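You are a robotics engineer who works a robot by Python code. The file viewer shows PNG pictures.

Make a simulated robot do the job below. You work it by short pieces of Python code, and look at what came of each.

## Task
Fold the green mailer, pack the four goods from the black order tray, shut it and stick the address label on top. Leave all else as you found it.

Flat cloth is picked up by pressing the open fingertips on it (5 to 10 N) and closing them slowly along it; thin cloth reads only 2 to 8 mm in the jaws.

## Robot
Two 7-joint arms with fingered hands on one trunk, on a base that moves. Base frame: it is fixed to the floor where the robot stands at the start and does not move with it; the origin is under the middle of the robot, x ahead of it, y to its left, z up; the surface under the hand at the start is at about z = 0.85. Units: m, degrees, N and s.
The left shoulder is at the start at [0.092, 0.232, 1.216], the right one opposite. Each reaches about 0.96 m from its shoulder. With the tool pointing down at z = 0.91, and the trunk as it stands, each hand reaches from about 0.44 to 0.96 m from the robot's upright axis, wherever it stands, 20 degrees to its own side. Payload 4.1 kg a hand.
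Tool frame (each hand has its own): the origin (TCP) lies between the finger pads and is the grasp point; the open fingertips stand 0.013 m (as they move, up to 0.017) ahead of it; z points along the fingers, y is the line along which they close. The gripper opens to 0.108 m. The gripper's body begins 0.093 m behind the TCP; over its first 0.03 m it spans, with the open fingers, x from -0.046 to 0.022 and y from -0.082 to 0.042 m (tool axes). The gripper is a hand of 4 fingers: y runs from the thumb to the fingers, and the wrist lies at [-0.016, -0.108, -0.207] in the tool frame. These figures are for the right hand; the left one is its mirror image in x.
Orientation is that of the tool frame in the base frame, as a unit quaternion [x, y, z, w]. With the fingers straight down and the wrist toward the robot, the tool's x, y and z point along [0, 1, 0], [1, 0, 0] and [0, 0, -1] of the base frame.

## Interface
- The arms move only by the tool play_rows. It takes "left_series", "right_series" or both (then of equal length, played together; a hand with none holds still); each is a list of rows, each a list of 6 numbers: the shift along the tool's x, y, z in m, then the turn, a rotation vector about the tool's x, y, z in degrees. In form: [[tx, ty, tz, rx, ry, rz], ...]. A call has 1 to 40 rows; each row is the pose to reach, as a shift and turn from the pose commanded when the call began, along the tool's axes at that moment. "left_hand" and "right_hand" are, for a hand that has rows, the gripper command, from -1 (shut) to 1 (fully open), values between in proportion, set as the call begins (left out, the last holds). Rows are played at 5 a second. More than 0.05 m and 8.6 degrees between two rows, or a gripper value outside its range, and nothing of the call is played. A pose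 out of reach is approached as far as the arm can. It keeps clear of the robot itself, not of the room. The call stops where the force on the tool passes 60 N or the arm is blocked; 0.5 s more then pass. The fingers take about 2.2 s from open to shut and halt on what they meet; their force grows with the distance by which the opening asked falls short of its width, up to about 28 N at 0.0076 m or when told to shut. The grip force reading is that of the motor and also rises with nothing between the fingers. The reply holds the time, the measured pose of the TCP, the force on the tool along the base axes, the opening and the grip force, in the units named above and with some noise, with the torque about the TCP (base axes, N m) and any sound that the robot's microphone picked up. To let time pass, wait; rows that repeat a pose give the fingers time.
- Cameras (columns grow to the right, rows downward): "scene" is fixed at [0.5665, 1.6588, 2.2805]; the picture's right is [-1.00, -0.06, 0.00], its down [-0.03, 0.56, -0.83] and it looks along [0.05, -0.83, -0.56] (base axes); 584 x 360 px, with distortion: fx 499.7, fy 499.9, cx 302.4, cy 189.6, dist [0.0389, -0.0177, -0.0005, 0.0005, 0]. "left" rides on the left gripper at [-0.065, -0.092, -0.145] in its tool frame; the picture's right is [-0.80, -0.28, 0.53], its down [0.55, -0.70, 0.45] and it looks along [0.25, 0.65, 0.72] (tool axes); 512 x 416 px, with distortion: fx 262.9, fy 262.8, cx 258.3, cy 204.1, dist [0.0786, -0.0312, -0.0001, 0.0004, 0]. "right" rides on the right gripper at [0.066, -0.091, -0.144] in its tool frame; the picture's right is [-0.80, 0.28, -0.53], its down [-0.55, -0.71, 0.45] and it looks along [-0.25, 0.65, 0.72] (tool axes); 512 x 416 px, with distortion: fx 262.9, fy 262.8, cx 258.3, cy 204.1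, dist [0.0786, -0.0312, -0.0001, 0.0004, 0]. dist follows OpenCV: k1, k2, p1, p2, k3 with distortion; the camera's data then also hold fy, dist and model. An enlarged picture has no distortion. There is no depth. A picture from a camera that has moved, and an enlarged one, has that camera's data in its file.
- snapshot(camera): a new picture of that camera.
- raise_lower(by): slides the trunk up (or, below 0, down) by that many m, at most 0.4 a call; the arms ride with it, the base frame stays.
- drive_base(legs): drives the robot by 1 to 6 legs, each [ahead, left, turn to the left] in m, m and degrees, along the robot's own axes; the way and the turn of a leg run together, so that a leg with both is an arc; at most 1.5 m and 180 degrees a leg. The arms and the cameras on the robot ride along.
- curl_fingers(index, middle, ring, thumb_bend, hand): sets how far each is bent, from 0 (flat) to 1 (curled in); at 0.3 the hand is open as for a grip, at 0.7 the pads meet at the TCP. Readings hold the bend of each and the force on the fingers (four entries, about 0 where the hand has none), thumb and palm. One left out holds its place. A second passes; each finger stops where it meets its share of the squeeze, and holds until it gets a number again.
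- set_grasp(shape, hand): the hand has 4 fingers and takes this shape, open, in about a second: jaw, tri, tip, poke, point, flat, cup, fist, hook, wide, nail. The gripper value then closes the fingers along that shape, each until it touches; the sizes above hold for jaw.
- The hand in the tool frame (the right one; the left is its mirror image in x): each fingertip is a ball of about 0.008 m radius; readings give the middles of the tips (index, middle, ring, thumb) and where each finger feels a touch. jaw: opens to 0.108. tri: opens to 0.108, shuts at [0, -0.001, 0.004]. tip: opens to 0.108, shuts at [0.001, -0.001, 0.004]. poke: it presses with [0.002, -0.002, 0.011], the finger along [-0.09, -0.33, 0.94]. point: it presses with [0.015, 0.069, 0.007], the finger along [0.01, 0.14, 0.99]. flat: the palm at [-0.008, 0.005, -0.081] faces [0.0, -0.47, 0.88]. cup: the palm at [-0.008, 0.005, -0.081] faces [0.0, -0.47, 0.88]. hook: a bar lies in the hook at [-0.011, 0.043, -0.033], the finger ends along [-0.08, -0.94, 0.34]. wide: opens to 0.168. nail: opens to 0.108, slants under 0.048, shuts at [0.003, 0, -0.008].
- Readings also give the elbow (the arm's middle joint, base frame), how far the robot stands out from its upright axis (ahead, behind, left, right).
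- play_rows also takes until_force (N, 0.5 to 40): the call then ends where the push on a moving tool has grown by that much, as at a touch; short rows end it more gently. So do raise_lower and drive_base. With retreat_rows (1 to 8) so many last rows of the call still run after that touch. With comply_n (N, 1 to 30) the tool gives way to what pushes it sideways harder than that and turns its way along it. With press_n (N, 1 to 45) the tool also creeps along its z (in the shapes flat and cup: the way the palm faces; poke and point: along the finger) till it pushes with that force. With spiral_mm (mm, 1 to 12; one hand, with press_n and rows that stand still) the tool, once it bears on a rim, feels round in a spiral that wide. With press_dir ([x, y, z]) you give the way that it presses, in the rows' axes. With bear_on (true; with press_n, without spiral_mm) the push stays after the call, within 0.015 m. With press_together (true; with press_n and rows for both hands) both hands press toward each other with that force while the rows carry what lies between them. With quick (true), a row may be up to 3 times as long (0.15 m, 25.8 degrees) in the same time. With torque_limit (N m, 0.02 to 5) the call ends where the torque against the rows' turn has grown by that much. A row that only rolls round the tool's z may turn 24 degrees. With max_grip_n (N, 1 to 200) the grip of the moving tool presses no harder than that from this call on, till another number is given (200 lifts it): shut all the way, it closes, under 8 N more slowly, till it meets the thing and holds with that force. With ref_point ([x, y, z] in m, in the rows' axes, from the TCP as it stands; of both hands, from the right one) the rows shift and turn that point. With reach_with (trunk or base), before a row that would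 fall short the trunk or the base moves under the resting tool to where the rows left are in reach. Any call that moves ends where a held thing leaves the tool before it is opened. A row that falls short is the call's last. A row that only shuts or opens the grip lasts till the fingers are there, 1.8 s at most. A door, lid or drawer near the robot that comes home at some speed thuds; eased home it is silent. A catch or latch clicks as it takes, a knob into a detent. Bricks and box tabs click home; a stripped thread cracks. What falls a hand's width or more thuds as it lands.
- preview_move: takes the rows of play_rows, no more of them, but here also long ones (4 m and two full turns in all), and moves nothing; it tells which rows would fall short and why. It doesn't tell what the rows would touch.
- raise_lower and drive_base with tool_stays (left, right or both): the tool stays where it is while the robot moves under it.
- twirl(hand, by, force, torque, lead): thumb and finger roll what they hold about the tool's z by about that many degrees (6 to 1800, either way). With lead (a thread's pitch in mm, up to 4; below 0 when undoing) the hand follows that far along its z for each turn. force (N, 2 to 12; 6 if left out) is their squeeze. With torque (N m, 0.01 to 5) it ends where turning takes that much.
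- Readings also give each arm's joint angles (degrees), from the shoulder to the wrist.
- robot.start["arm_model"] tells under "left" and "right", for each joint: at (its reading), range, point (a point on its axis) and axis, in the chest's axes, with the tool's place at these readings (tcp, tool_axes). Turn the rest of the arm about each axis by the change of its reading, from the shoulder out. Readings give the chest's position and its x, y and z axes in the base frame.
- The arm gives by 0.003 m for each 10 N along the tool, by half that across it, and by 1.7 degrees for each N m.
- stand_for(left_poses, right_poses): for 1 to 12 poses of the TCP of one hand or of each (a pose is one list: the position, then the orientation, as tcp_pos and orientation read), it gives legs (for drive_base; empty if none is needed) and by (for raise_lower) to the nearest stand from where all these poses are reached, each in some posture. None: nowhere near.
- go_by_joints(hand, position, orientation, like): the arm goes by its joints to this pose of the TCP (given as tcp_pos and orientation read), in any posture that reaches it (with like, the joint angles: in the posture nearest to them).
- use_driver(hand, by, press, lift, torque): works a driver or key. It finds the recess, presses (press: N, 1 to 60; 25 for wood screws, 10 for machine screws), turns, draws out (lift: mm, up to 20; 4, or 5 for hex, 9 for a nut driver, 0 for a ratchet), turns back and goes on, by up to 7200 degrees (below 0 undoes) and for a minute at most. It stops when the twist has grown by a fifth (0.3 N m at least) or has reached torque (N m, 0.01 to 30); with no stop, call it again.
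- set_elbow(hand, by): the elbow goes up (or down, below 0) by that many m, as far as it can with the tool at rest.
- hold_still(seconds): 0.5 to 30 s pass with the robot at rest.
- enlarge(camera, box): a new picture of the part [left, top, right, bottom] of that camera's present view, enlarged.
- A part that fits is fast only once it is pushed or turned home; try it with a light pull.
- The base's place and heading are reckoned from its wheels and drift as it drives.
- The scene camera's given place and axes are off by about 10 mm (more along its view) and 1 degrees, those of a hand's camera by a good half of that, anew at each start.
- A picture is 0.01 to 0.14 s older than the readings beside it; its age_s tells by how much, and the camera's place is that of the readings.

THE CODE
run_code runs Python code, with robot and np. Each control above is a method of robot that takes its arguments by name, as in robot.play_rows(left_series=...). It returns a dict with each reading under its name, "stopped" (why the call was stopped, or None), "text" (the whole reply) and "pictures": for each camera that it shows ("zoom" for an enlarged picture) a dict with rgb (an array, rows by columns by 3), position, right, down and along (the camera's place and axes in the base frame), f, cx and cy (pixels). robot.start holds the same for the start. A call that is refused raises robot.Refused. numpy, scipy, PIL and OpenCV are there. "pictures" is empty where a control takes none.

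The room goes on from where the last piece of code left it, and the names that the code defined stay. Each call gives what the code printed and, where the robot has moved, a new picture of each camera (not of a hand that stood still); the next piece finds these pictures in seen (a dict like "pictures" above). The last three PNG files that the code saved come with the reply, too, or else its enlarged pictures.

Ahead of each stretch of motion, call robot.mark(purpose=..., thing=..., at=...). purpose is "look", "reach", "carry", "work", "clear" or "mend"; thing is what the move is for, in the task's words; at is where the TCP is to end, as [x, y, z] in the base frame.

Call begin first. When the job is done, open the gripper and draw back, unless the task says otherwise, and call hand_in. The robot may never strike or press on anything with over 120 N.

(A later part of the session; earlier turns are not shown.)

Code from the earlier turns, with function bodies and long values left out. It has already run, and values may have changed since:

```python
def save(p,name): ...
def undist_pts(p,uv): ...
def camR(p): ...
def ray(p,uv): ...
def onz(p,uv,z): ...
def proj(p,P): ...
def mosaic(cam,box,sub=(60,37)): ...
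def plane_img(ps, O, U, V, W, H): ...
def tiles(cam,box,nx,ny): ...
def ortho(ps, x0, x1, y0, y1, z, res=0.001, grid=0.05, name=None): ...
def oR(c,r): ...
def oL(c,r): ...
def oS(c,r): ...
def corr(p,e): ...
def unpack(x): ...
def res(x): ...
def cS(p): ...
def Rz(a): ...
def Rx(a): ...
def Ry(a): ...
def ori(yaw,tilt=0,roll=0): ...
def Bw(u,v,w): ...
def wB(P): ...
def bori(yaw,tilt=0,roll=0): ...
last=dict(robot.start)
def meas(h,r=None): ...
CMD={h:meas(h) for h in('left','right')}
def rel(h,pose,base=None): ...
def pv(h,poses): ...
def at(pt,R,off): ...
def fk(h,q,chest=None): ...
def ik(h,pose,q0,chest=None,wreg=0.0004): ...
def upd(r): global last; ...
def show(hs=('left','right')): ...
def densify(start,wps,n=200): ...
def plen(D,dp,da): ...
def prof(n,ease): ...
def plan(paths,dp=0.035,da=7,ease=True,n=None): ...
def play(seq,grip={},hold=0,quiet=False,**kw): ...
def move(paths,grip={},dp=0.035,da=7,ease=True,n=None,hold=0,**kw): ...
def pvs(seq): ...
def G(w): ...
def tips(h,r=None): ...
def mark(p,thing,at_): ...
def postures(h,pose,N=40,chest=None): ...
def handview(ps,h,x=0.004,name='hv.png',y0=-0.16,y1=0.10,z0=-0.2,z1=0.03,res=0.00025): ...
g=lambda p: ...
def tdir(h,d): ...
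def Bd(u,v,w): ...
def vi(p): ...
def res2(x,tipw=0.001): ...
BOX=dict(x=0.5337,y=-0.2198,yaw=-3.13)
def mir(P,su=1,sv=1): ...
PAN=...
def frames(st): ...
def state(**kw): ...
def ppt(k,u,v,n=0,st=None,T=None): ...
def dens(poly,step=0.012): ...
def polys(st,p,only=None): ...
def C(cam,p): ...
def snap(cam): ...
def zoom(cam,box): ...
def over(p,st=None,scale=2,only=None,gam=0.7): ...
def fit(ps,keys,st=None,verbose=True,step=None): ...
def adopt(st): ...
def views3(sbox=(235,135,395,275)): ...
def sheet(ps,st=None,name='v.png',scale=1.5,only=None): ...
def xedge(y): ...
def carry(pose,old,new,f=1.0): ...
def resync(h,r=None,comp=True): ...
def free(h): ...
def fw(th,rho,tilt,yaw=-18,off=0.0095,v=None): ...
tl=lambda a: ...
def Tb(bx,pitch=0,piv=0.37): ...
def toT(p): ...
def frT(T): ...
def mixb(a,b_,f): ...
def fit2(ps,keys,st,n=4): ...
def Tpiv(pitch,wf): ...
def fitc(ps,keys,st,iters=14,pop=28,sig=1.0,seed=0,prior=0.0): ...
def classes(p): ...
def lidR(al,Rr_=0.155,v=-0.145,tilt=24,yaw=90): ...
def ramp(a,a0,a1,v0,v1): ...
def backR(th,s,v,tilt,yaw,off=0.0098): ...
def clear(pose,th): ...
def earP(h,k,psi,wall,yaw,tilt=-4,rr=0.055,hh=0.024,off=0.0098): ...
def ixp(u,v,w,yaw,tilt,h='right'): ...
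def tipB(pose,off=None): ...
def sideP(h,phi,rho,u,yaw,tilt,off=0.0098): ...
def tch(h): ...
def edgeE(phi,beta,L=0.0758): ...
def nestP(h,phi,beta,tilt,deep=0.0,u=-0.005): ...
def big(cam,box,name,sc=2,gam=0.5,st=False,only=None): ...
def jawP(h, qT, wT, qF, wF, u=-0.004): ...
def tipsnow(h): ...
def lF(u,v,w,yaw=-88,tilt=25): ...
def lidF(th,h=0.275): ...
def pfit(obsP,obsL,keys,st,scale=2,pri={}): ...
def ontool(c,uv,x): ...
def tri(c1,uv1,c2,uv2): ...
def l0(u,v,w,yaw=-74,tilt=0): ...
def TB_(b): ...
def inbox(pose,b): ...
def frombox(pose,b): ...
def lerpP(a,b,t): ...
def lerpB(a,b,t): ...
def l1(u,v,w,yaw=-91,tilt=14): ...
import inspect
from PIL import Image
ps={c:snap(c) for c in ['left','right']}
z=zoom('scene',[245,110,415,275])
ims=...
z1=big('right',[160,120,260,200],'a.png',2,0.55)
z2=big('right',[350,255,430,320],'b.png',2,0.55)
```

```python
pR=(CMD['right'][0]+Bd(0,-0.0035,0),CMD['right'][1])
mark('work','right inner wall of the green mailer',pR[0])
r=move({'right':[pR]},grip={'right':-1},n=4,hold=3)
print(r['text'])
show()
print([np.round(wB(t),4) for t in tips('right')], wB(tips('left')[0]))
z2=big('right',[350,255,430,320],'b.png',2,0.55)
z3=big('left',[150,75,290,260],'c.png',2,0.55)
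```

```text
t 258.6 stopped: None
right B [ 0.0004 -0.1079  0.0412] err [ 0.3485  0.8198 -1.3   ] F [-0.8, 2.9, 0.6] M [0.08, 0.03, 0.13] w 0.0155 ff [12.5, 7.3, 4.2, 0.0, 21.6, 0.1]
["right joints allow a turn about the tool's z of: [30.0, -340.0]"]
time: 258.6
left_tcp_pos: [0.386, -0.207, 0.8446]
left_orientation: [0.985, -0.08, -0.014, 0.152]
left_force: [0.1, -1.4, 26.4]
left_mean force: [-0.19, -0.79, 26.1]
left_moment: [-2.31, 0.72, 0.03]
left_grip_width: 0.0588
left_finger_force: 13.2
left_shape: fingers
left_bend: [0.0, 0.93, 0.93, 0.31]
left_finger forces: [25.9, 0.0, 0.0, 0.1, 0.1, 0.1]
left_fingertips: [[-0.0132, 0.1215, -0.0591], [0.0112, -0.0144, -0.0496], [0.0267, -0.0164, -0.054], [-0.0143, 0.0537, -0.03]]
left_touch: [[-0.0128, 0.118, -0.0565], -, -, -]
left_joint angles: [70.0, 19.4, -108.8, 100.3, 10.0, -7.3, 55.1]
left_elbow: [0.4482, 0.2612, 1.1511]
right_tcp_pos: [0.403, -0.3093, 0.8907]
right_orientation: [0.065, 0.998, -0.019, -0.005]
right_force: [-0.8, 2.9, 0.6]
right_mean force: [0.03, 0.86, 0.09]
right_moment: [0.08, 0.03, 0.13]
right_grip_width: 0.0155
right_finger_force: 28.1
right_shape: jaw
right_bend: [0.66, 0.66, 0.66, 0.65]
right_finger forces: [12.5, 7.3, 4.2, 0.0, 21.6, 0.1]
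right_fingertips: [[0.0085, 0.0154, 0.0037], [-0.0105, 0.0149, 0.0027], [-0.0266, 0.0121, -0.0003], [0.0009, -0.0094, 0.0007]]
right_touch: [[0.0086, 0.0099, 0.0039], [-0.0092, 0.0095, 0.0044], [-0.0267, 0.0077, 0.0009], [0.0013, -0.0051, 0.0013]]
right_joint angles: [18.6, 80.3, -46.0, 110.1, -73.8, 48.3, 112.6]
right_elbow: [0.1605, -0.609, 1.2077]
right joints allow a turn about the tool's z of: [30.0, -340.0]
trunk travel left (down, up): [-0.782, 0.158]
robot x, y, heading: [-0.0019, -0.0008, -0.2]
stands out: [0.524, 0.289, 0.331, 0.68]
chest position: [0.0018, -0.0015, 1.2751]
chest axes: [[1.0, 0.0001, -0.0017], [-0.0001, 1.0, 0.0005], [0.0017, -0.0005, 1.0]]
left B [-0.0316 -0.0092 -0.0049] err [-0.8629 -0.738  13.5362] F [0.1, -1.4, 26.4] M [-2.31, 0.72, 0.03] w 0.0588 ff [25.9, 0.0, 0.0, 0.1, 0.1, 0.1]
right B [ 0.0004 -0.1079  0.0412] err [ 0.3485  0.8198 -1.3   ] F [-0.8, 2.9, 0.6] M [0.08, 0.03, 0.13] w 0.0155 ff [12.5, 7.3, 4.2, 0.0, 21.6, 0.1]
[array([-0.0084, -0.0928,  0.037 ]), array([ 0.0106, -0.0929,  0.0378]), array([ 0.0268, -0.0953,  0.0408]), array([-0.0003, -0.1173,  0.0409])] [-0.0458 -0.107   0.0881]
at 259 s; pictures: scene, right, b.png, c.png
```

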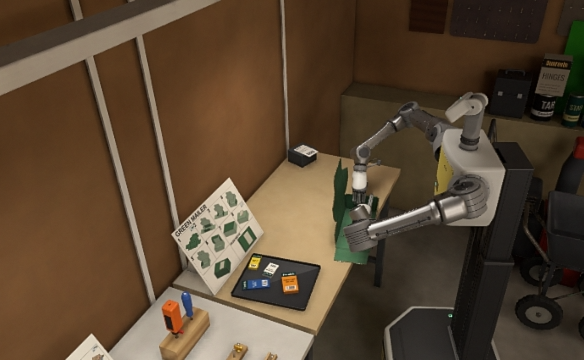

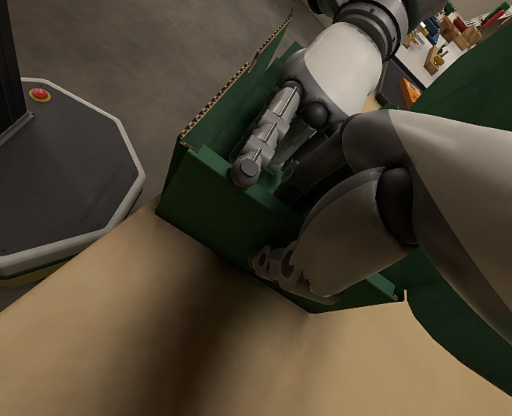

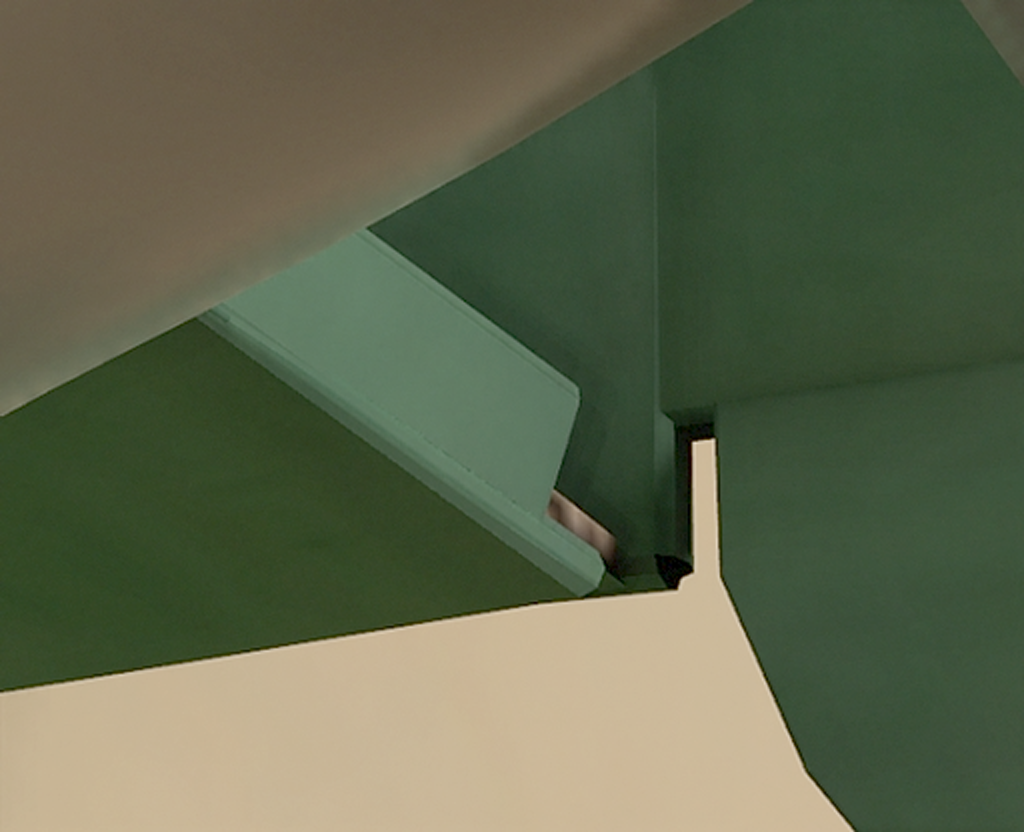

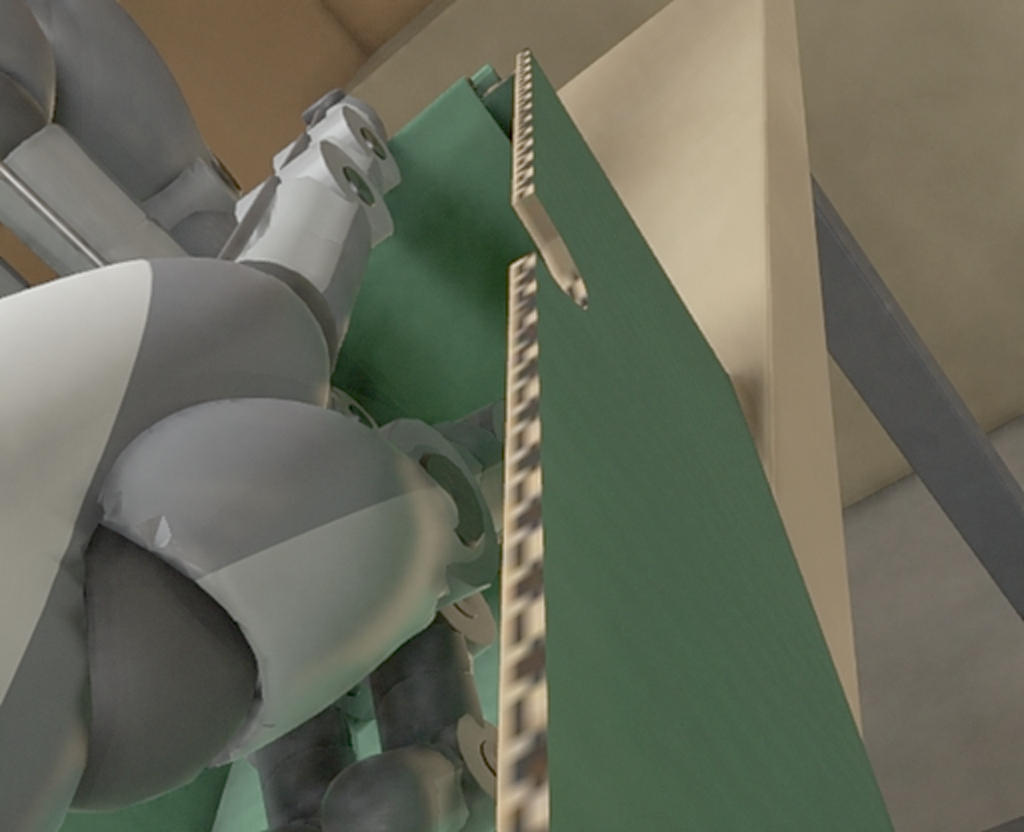

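```python
r=upd(robot.hold_still(seconds=3))
print([l for l in r['text'].split('\n') if any(k in l for k in ('time','width','mean','sound','click','fingertips','touch','finger forces'))])
print(PAN['feR'],PAN['beL'],PAN['duL'],PAN['lid'],PAN['tuck'],PAN['front'],sep='\n')
```

```text
['time: 261.6', 'left_mean force: [-0.05, -0.82, 26.33]', 'left_grip_width: 0.0588', 'left_finger forces: [26.0, 0.1, 0.1, 0.1, 0.0, 0.0]', 'left_fingertips: [[-0.0132, 0.1215, -0.0591], [0.0112, -0.0144, -0.0496], [0.0267, -0.0164, -0.054], [-0.0143, 0.0537, -0.03]]', 'left_touch: [[-0.0133, 0.1178, -0.0562], -, -, -]', 'right_mean force: [-1.13, 2.77, 0.02]', 'right_grip_width: 0.0148', 'right_finger forces: [12.4, 7.2, 4.2, 0.1, 21.7, 0.1]', 'right_fingertips: [[0.0085, 0.0154, 0.0037], [-0.0105, 0.0149, 0.0027], [-0.0278, 0.0136, 0.0], [0.0009, -0.0094, 0.0007]]', 'right_touch: [[0.0081, 0.0108, 0.0048], [-0.0095, 0.0085, 0.0033], [-0.0261, 0.0082, 0.0006], [0.0008, -0.0052, 0.0004]]']
('front', ((0, -0.11), (-1, 0)), [(-0.0785, -0.11), (-0.0785, -0.1778), (-0.0815, -0.1808), (-0.1345, -0.1808), (-0.1475, -0.155), (-0.1505, -0.11)])
('back', ((0, 0.11), (1, 0)), [(0.0785, 0.11), (0.0785, 0.1778), (0.0815, 0.1808), (0.1345, 0.1808), (0.1475, 0.155), (0.1505, 0.11)])
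('lid', ((0, 0.1025), (1, 0)), [(0.1555, 0.1025), (0.1575, 0.114), (0.163, 0.126), (0.1725, 0.1375), (0.185, 0.149), (0.2, 0.1605), (0.2167, 0.1717), (0.2669, 0.1716), (0.292, 0.1025)])
('back', ((0.1535, 0), (0, -1)), [(0.1535, -0.103), (0.1535, 0.103), (0.2987, 0.103), (0.2987, -0.103)])
('lid', ((0.2987, 0), (0, -1)), [(0.2987, -0.098), (0.2987, 0.098), (0.348, 0.098), (0.359, 0.095), (0.367, 0.087), (0.3705, 0.075), (0.3705, -0.075), (0.367, -0.087), (0.359, -0.095), (0.348, -0.098)])
('floor', ((-0.0755, 0), (0, 1)), [(-0.0755, -0.1108), (-0.0755, 0.1108), (-0.1526, 0.1108), (-0.1526, 0.011), (-0.144, 0.008), (-0.1415, 0), (-0.144, -0.008), (-0.1526, -0.011), (-0.1526, -0.1108)])
at 262 s; pictures: scene
```

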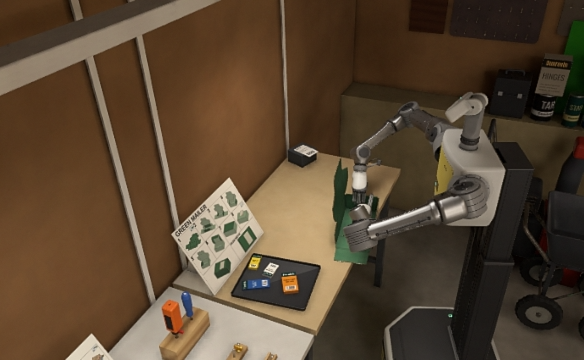

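```python
zl=zoom('left',[200,80,240,120]); zr=zoom('right',[165,130,215,170]); zb=zoom('right',[380,275,420,310])
st=state(spR=74,inR=100,feR=90,beR=90,front=83.6,back=83.7)
from PIL import Image
for z_,n in [(zl,'a.png'),(zr,'b.png'),(zb,'c.png')]:
    a=over(z_,False,2,None,0.5); b=over(z_,st,2,['front','back','feR','beR','outR','spR','inR'],0.5)
    Image.fromarray(np.hstack([a,b])).resize((1900,int(1900*a.shape[0]/(2*a.shape[1])))).save(n)
print(wB(zl['position']),wB(zr['position']),zl['f'],zr['f'],zb['f'],zl['rgb'].shape)
```

```text
[-0.1022  0.1335  0.109 ] [-0.0625 -0.2003  0.1873] 2807.4 2727.6 3176.2 (416, 512, 3)
at 262 s; pictures: a.png, b.png, c.png
```

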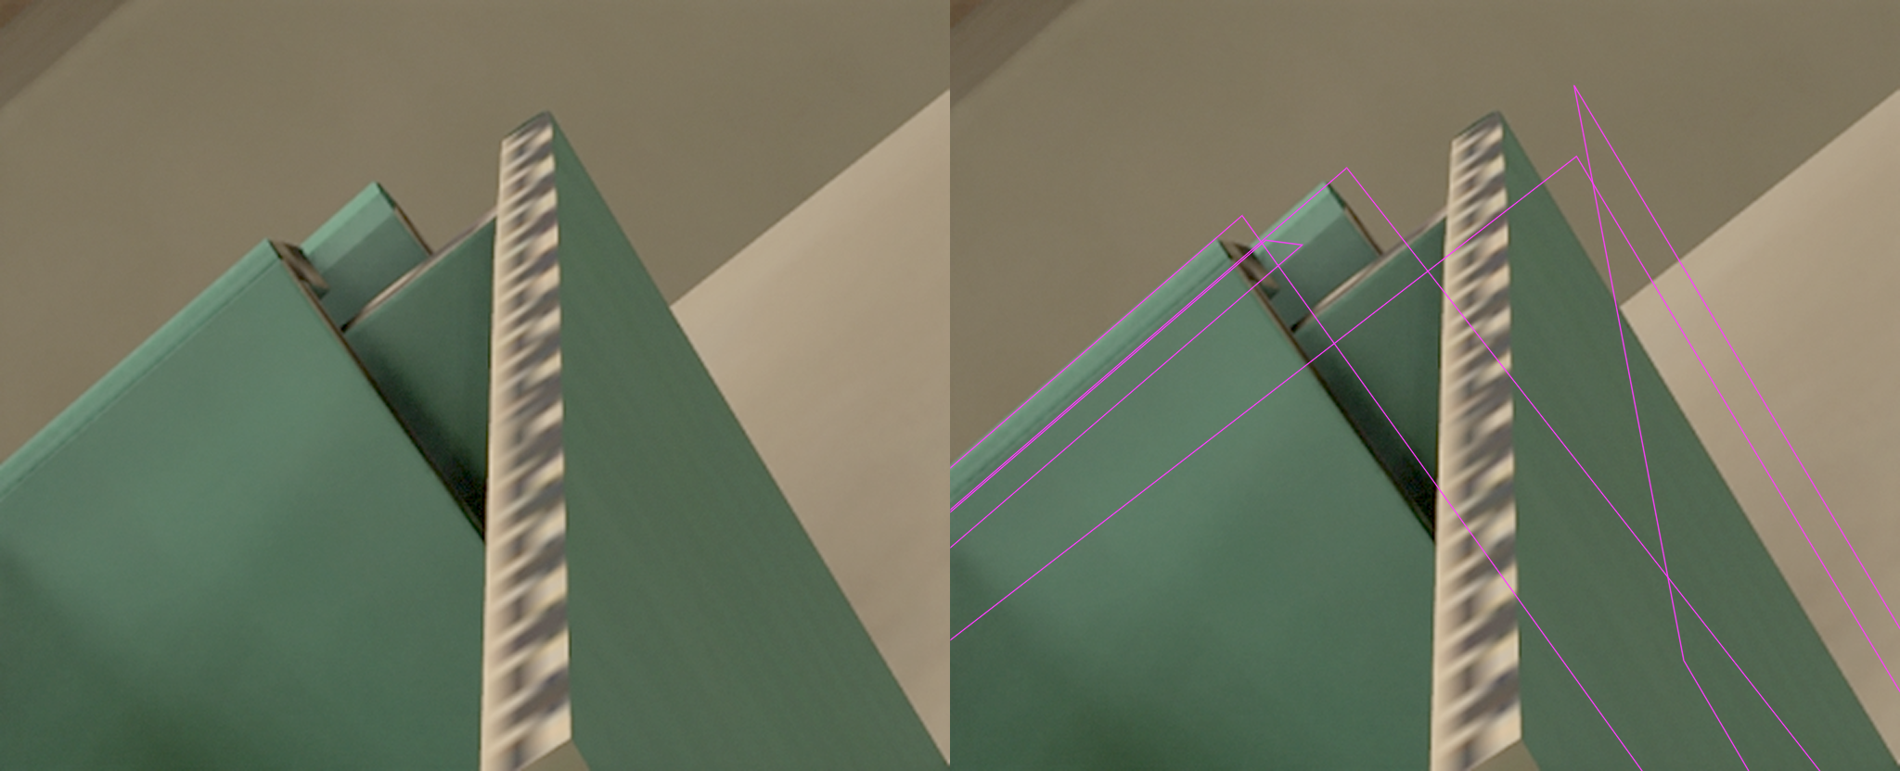

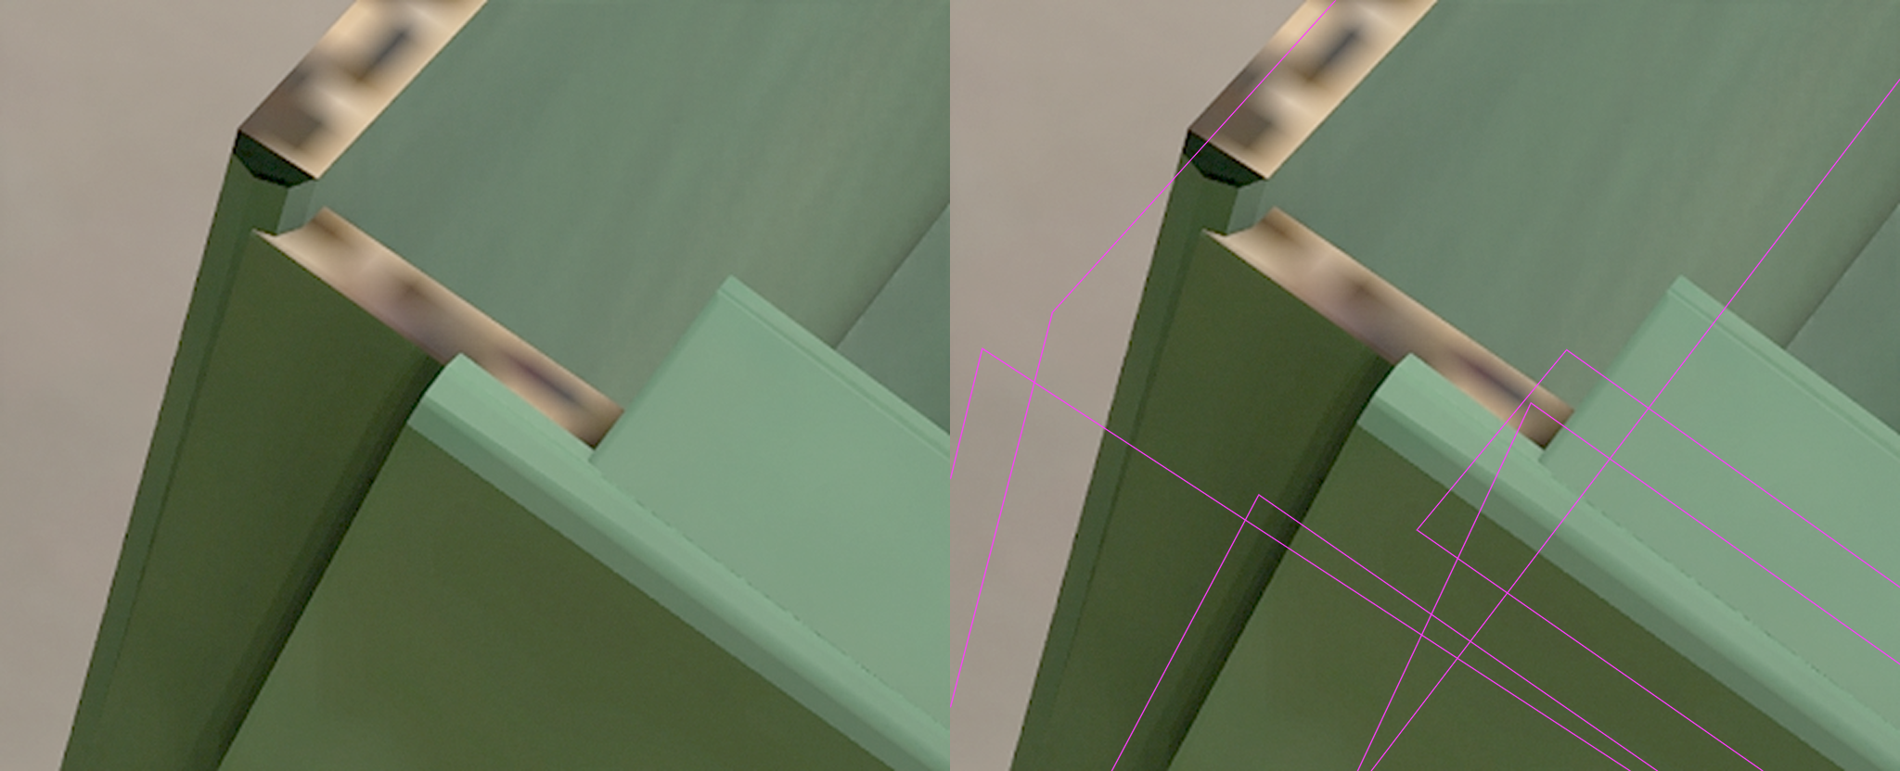

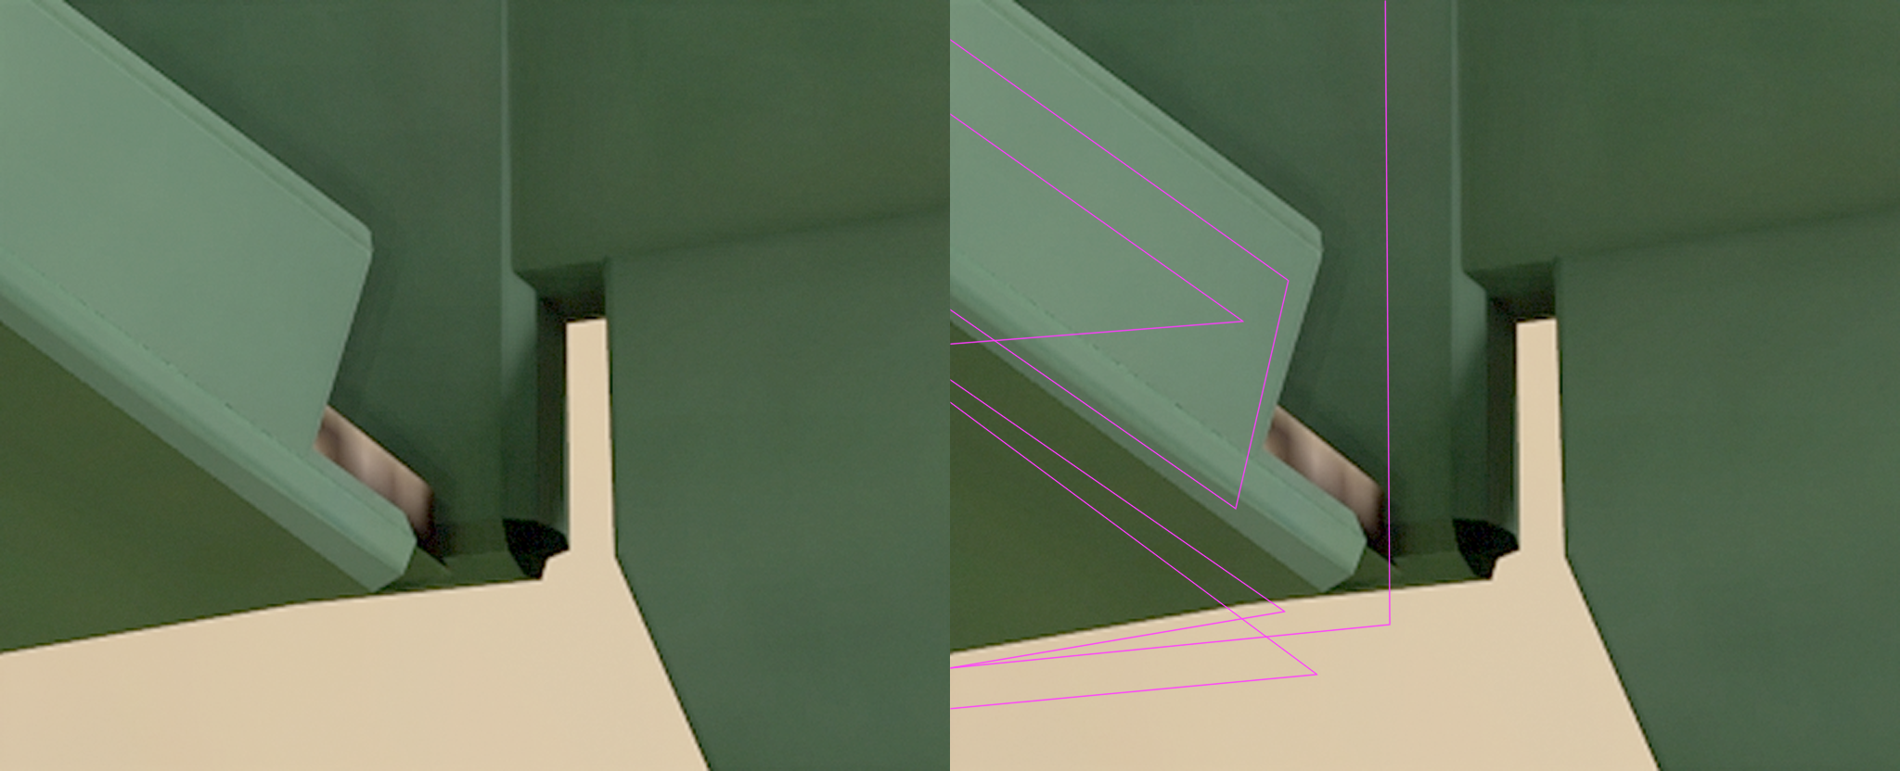

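```python
def hR(pitch=10,yaw=0):
    # left hand from the left side: z along -v (pitched down), y along +u
    R=np.c_[[0,0,-1],[1,0,0],[0,-1,0]].astype(float)
    return Rz(BOX['yaw']+yaw)@Rx(pitch)@R
print(hR(10))
def hP(u,v,w=0.052,pitch=10,yaw=0): return (Bw(u,v,w),hR(pitch,yaw))
p0,R0=CMD['left']; pm,Rm=meas('left')
up=(pm+Bd(0,-0.009,0.045),R0); up2=(pm+Bd(0,0.0,0.085),R0)
W0=hP(0.005,0.20,0.056,10,-10)
mid=(Bw(-0.03,0.11,0.11),lerpP(up2,W0,0.25)[1]); mid2=(Bw(-0.02,0.20,0.085),lerpP(up2,W0,0.7)[1])
seq=plan({'left':[up,up2,mid,mid2,W0,hP(0,0.16),hP(0,0.08)]})
print(len(seq['left']),pvs(seq))
for P in seq['left'][::2]:
    f=lambda o: np.round(wB(P[0]+P[1]@np.array(o)),3)
    print('tcp',f([0,0,0]),'fing',f([0.01,0.1,-0.016]),'thumb',f([0,-0.095,-0.016]),'wrist',f([0.016,-0.108,-0.207]),'cam',f([-0.065,-0.092,-0.145]))
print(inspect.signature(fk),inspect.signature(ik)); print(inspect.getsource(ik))
```

```text
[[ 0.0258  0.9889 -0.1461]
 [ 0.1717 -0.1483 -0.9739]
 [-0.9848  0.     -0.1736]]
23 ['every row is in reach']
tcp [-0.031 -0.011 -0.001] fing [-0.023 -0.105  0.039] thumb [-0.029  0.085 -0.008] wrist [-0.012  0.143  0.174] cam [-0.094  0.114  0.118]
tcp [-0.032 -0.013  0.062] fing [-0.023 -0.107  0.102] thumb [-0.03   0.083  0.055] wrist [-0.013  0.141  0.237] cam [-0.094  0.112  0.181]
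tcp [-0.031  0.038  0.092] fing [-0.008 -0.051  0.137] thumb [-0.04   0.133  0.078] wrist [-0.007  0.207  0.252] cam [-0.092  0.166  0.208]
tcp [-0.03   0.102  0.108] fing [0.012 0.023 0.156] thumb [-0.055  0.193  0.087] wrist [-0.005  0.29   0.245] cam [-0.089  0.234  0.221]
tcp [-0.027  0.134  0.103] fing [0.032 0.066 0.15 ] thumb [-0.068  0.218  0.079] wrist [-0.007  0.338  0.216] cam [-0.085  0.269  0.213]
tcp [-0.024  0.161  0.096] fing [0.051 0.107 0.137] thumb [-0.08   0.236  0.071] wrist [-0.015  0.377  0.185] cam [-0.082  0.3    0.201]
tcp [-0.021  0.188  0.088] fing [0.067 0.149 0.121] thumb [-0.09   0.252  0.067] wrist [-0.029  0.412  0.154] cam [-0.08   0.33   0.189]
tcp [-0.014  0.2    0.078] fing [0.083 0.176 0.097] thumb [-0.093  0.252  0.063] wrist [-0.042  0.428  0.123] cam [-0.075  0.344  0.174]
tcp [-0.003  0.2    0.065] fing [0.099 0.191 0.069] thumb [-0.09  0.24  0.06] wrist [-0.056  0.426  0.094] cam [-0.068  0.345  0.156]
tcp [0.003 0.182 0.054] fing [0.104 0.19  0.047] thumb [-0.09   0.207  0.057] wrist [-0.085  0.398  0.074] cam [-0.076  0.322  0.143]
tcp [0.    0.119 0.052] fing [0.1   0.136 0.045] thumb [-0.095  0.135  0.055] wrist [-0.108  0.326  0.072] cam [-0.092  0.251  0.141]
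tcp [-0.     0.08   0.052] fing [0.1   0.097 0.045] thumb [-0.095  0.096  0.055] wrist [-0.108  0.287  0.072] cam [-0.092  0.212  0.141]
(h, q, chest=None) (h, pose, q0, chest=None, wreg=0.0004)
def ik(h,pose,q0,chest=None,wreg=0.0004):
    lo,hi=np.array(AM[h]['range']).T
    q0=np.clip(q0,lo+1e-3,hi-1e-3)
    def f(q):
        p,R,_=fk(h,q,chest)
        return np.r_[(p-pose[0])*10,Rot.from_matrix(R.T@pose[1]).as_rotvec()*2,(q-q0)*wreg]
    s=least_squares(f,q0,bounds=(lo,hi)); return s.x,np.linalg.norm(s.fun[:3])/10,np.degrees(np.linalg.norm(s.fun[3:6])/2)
at 262 s; pictures: scene
```

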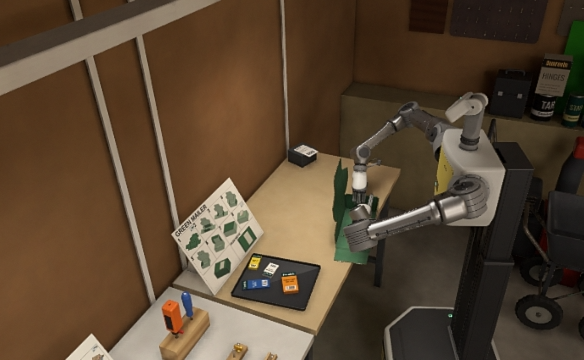

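```python
W0=hP(0.004,0.225,0.058,10,-10)
mid=(Bw(-0.03,0.12,0.11),lerpP(up2,W0,0.25)[1]); mid2=(Bw(-0.02,0.215,0.085),lerpP(up2,W0,0.7)[1])
mark('reach','left ears of the green mailer',W0[0])
s1=[lerpP(CMD['left'],up,t) for t in (0.12,0.28,0.46,0.64,0.82,1.0)]
keep=CMD['left']; CMD['left']=up; s2=plan({'left':[up2,mid,mid2,W0]})['left']; CMD['left']=keep
r=play({'left':s1+s2})
if not r['stopped']:
    r=upd(robot.set_grasp(shape='wide',hand='left')); free('left')
    print(r['left_fingertips'],r['left_grip_width'],r['left_joint angles'],r['left_elbow'])
show(); print(last['right_fingertips'])
ps=views3((245,110,415,275)); sheet(ps,None,'v.png')
```

```text
t 267.1 stopped: None
left B [0.0034 0.2249 0.0617] err [-0.6409 -0.0353  3.7   ] F [0.2, 0.2, 0.8] M [-0.02, 0.0, -0.01] w 0.0357 ff [0.0, 0.0, 0.1, 0.0, 0.1, 0.0]
["left joints allow a turn about the tool's z of: [350.0, -190.0]"]
left book reset
[[-0.0096, 0.0907, -0.0207], [0.0103, 0.087, -0.0164], [0.0283, 0.088, -0.018], [0.0077, -0.0709, -0.0054]] 0.1461 [26.1, 52.8, -72.0, 116.0, 43.6, 7.8, 80.5] [0.2339, 0.514, 1.0558]
left B [0.0033 0.2249 0.0617] err [0. 0. 0.] F [0.3, 0.3, -0.2] M [-0.03, 0.01, -0.01] w 0.1461 ff [0.0, 0.0, 0.0, 0.0, 0.0, 0.1]
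right B [ 0.0021 -0.109   0.0411] err [ 1.8485 -0.5802 -1.4   ] F [1.2, 0.1, -0.5] M [0.06, 0.03, 0.04] w 0.0123 ff [11.4, 6.7, 2.6, 0.0, 20.6, 0.1]
[[0.0077, 0.0129, 0.0018], [-0.0096, 0.0126, 0.0031], [-0.028, 0.0108, 0.0001], [0.0007, -0.008, 0.0013]]
at 268 s; pictures: scene, left, v.png
```

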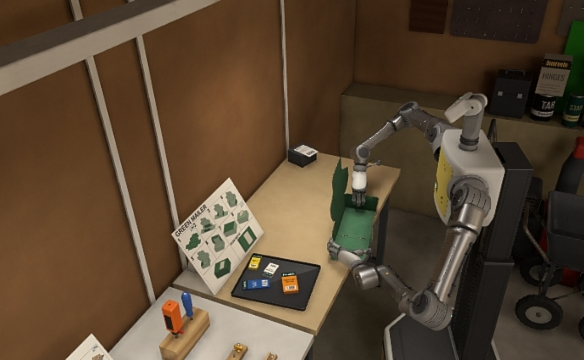

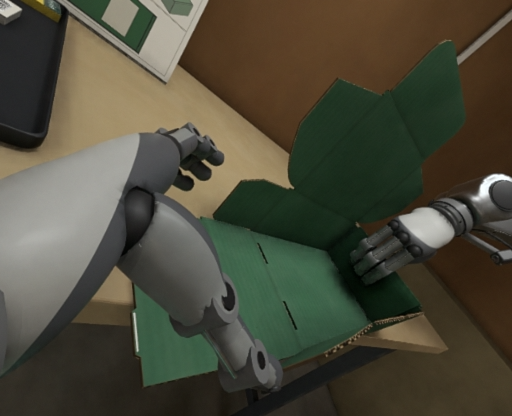

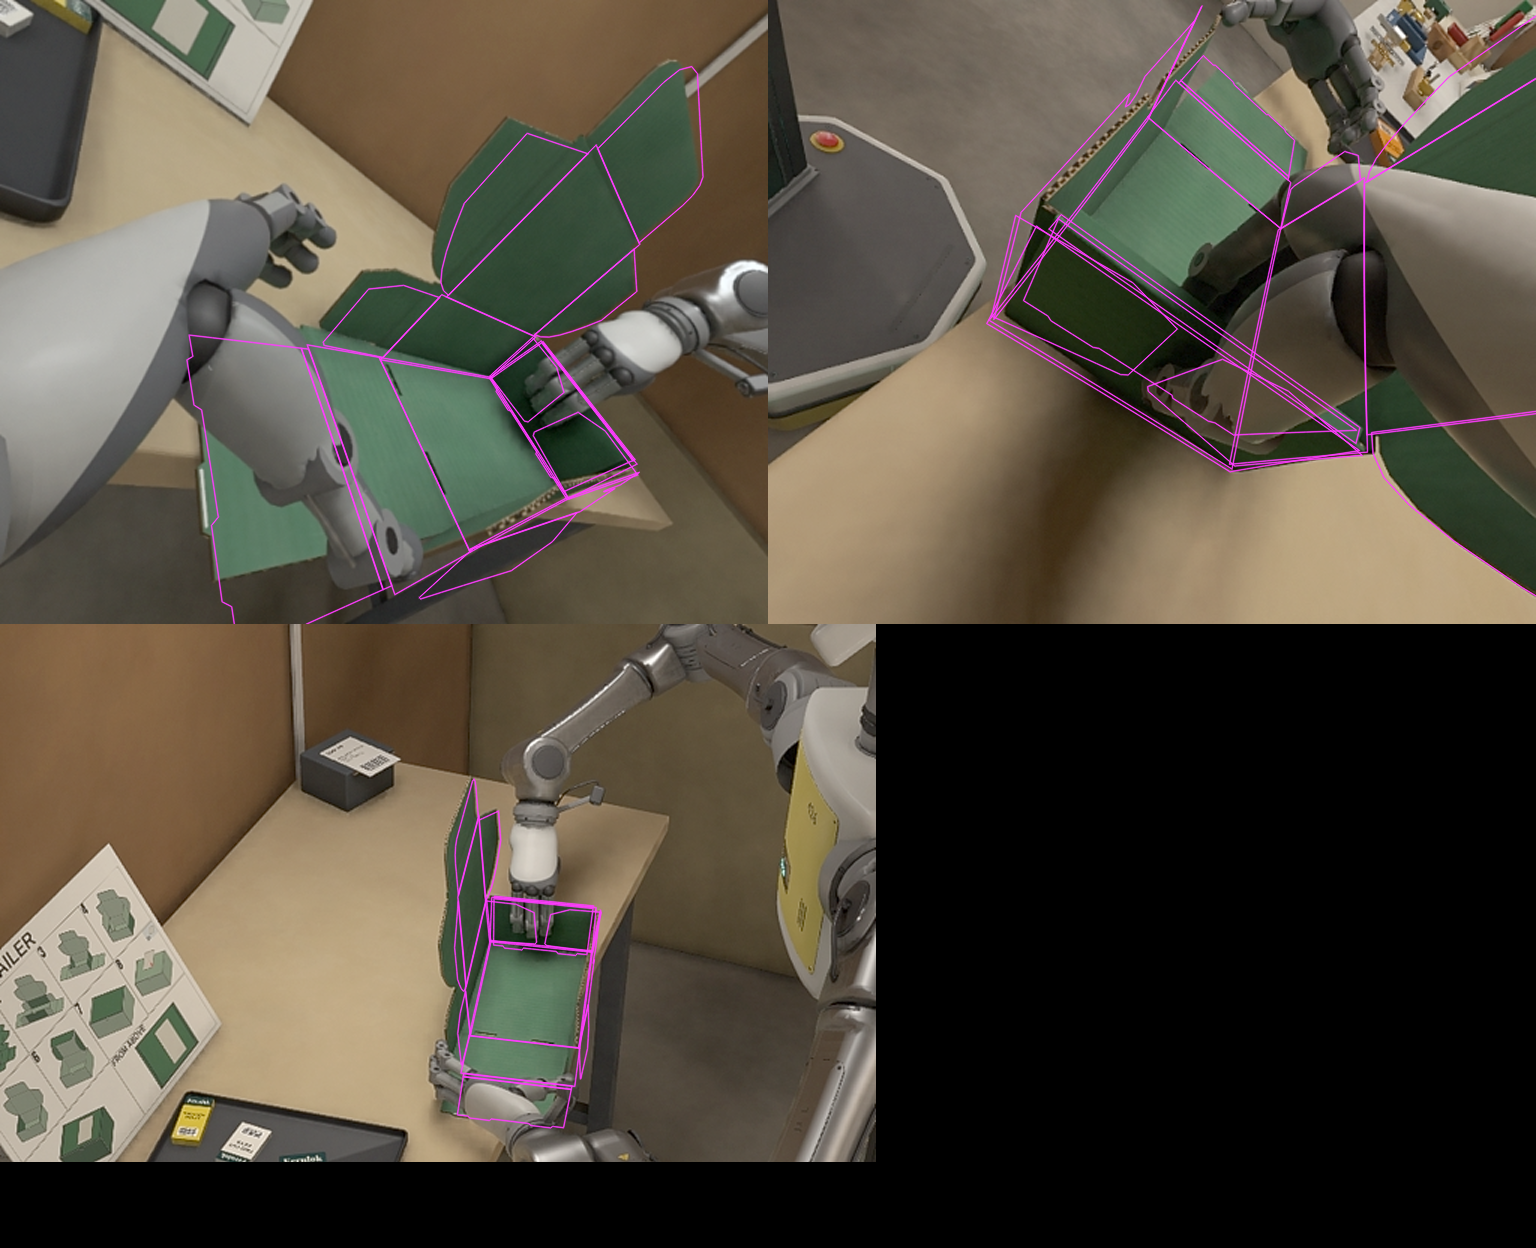

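```python
print(last['text'])
z1=big('left',[310,215,430,340],'a.png',2,0.45)
z2=big('right',[350,255,430,320],'b.png',2,0.55)
z3=big('right',[160,115,260,195],'c.png',2,0.55)
```

```text
time: 267.9
left_tcp_pos: [0.4552, 0.0193, 0.9112]
left_orientation: [0.626, 0.451, -0.515, 0.373]
left_force: [0.3, 0.3, -0.2]
left_moment: [-0.03, 0.01, -0.01]
left_grip_width: 0.1461
left_finger_force: 0.1
left_shape: wide
left_bend: [0.12, 0.17, 0.14, 0.0]
left_finger forces: [0.0, 0.0, 0.0, 0.0, 0.0, 0.1]
left_fingertips: [[-0.0096, 0.0907, -0.0207], [0.0103, 0.087, -0.0164], [0.0283, 0.088, -0.018], [0.0077, -0.0709, -0.0054]]
left_joint angles: [26.1, 52.8, -72.0, 116.0, 43.6, 7.8, 80.5]
left_elbow: [0.2339, 0.514, 1.0558]
right_tcp_pos: [0.4045, -0.3107, 0.8906]
right_orientation: [0.066, 0.998, -0.02, -0.004]
right_force: [1.2, 0.1, -0.5]
right_moment: [0.06, 0.03, 0.04]
right_grip_width: 0.0123
right_finger_force: 27.8
right_shape: jaw
right_bend: [0.68, 0.68, 0.68, 0.66]
right_finger forces: [11.4, 6.7, 2.6, 0.0, 20.6, 0.1]
right_fingertips: [[0.0077, 0.0129, 0.0018], [-0.0096, 0.0126, 0.0031], [-0.028, 0.0108, 0.0001], [0.0007, -0.008, 0.0013]]
right_touch: [[0.0096, 0.009, 0.0031], [-0.0088, 0.0069, 0.0028], [-0.0267, 0.0049, -0.0003], [0.0008, -0.0025, 0.0004]]
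right_joint angles: [18.7, 80.6, -45.9, 110.2, -73.7, 48.3, 112.8]
right_elbow: [0.1606, -0.6102, 1.2062]
trunk travel left (down, up): [-0.782, 0.158]
robot x, y, heading: [-0.0019, -0.0008, -0.2]
stands out: [0.569, 0.289, 0.583, 0.681]
chest position: [0.0029, 0.0003, 1.2733]
chest axes: [[1.0, 0.0, -0.0028], [0.0, 1.0, 0.0007], [0.0028, -0.0007, 1.0]]
at 268 s; pictures: a.png, b.png, c.png
```

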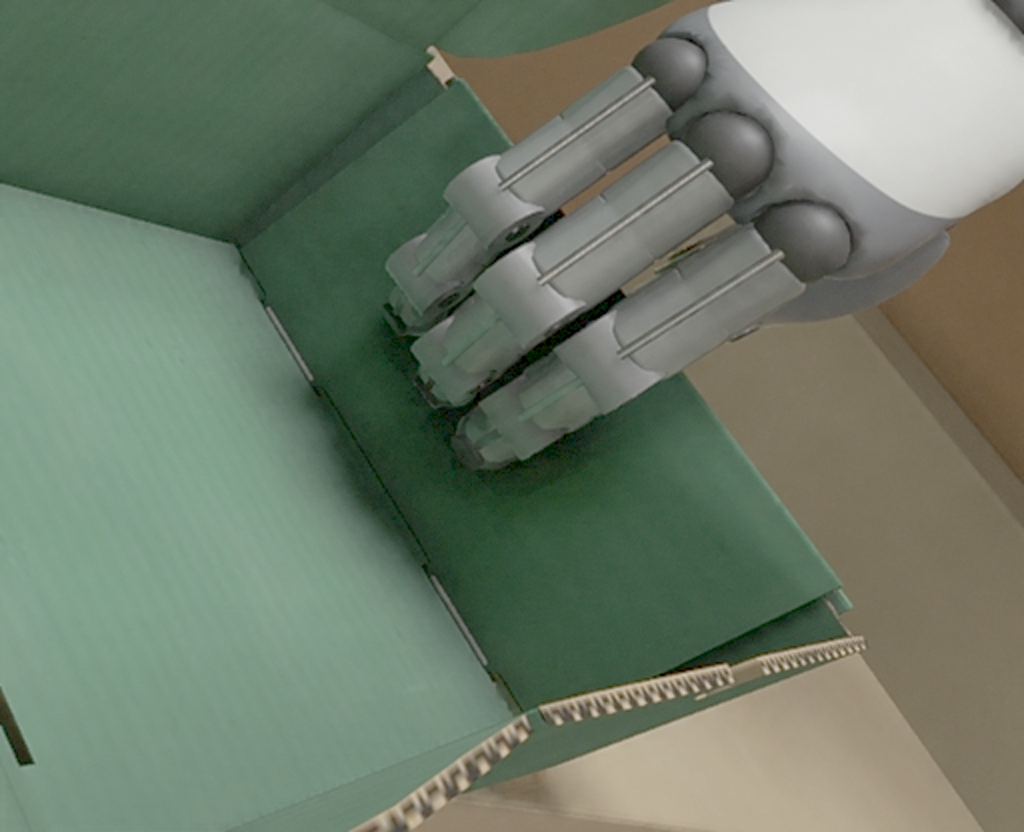

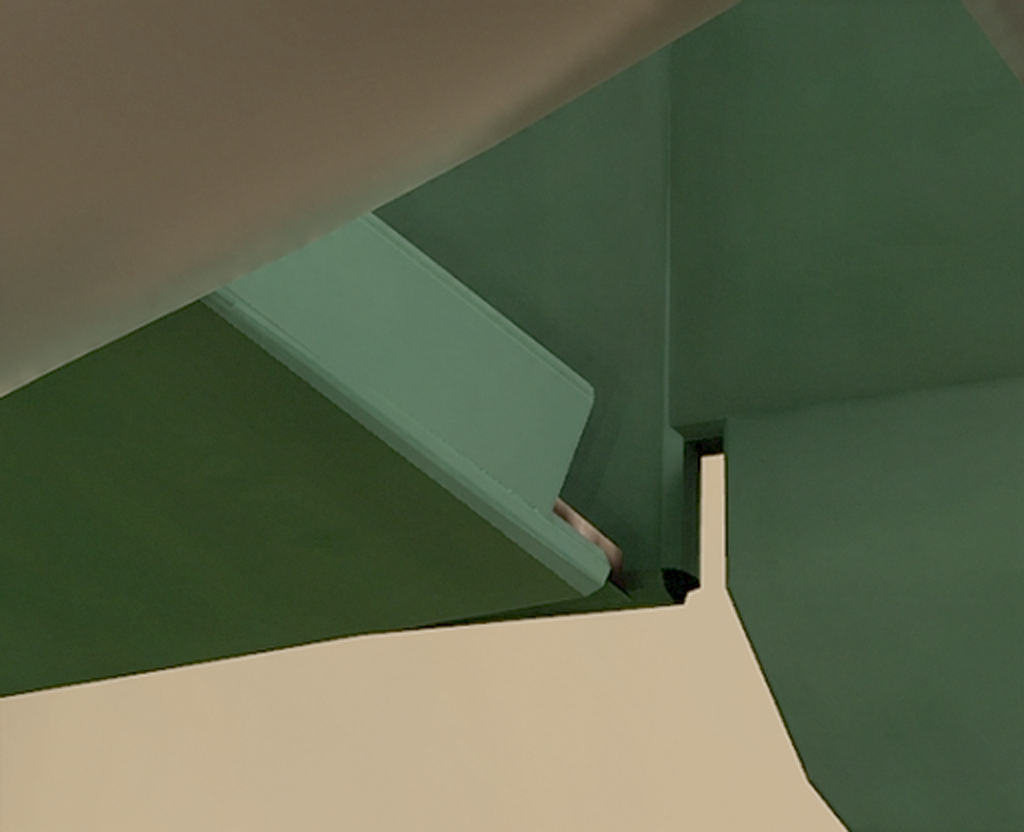

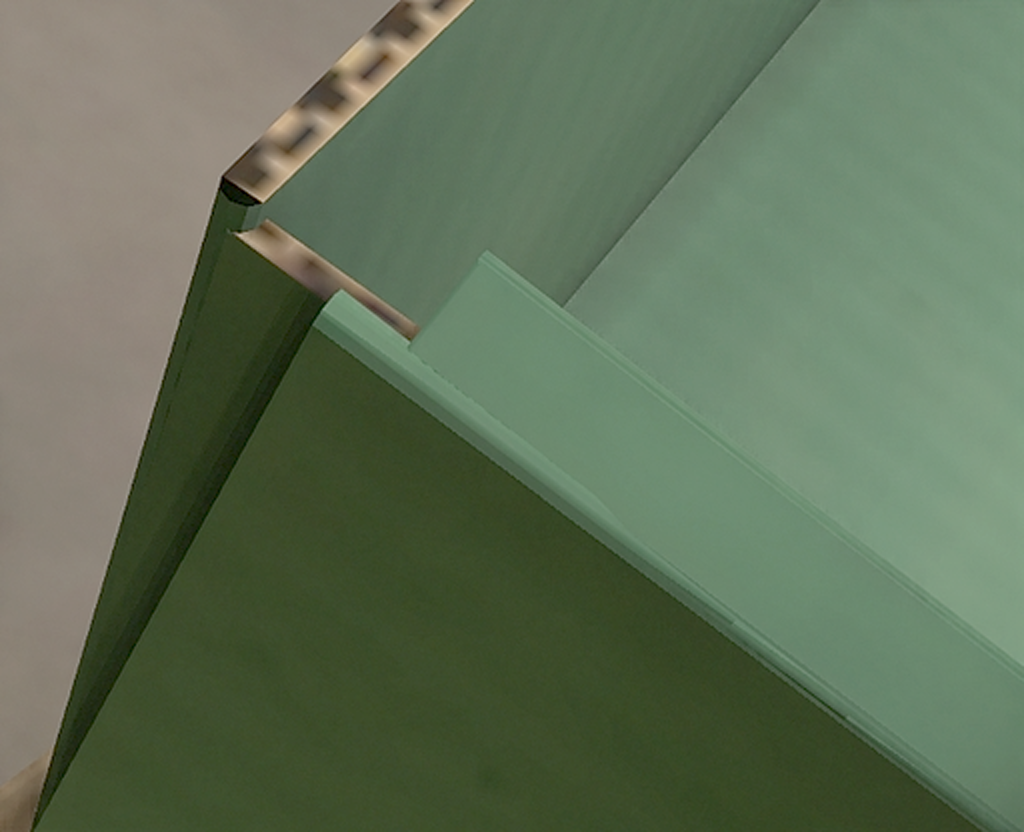

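```python
z1=big('left',[325,250,362,280],'a.png',2,0.4)
z2=big('left',[352,292,395,327],'b.png',2,0.4)
z3=big('left',[245,230,310,335],'c.png',2,0.5)
print(wB(z1['position']),z1['f'],z2['f'])
```

```text
[-0.0734  0.3744  0.1633] 3666.1 3183.5
at 268 s; pictures: a.png, b.png, c.png
```

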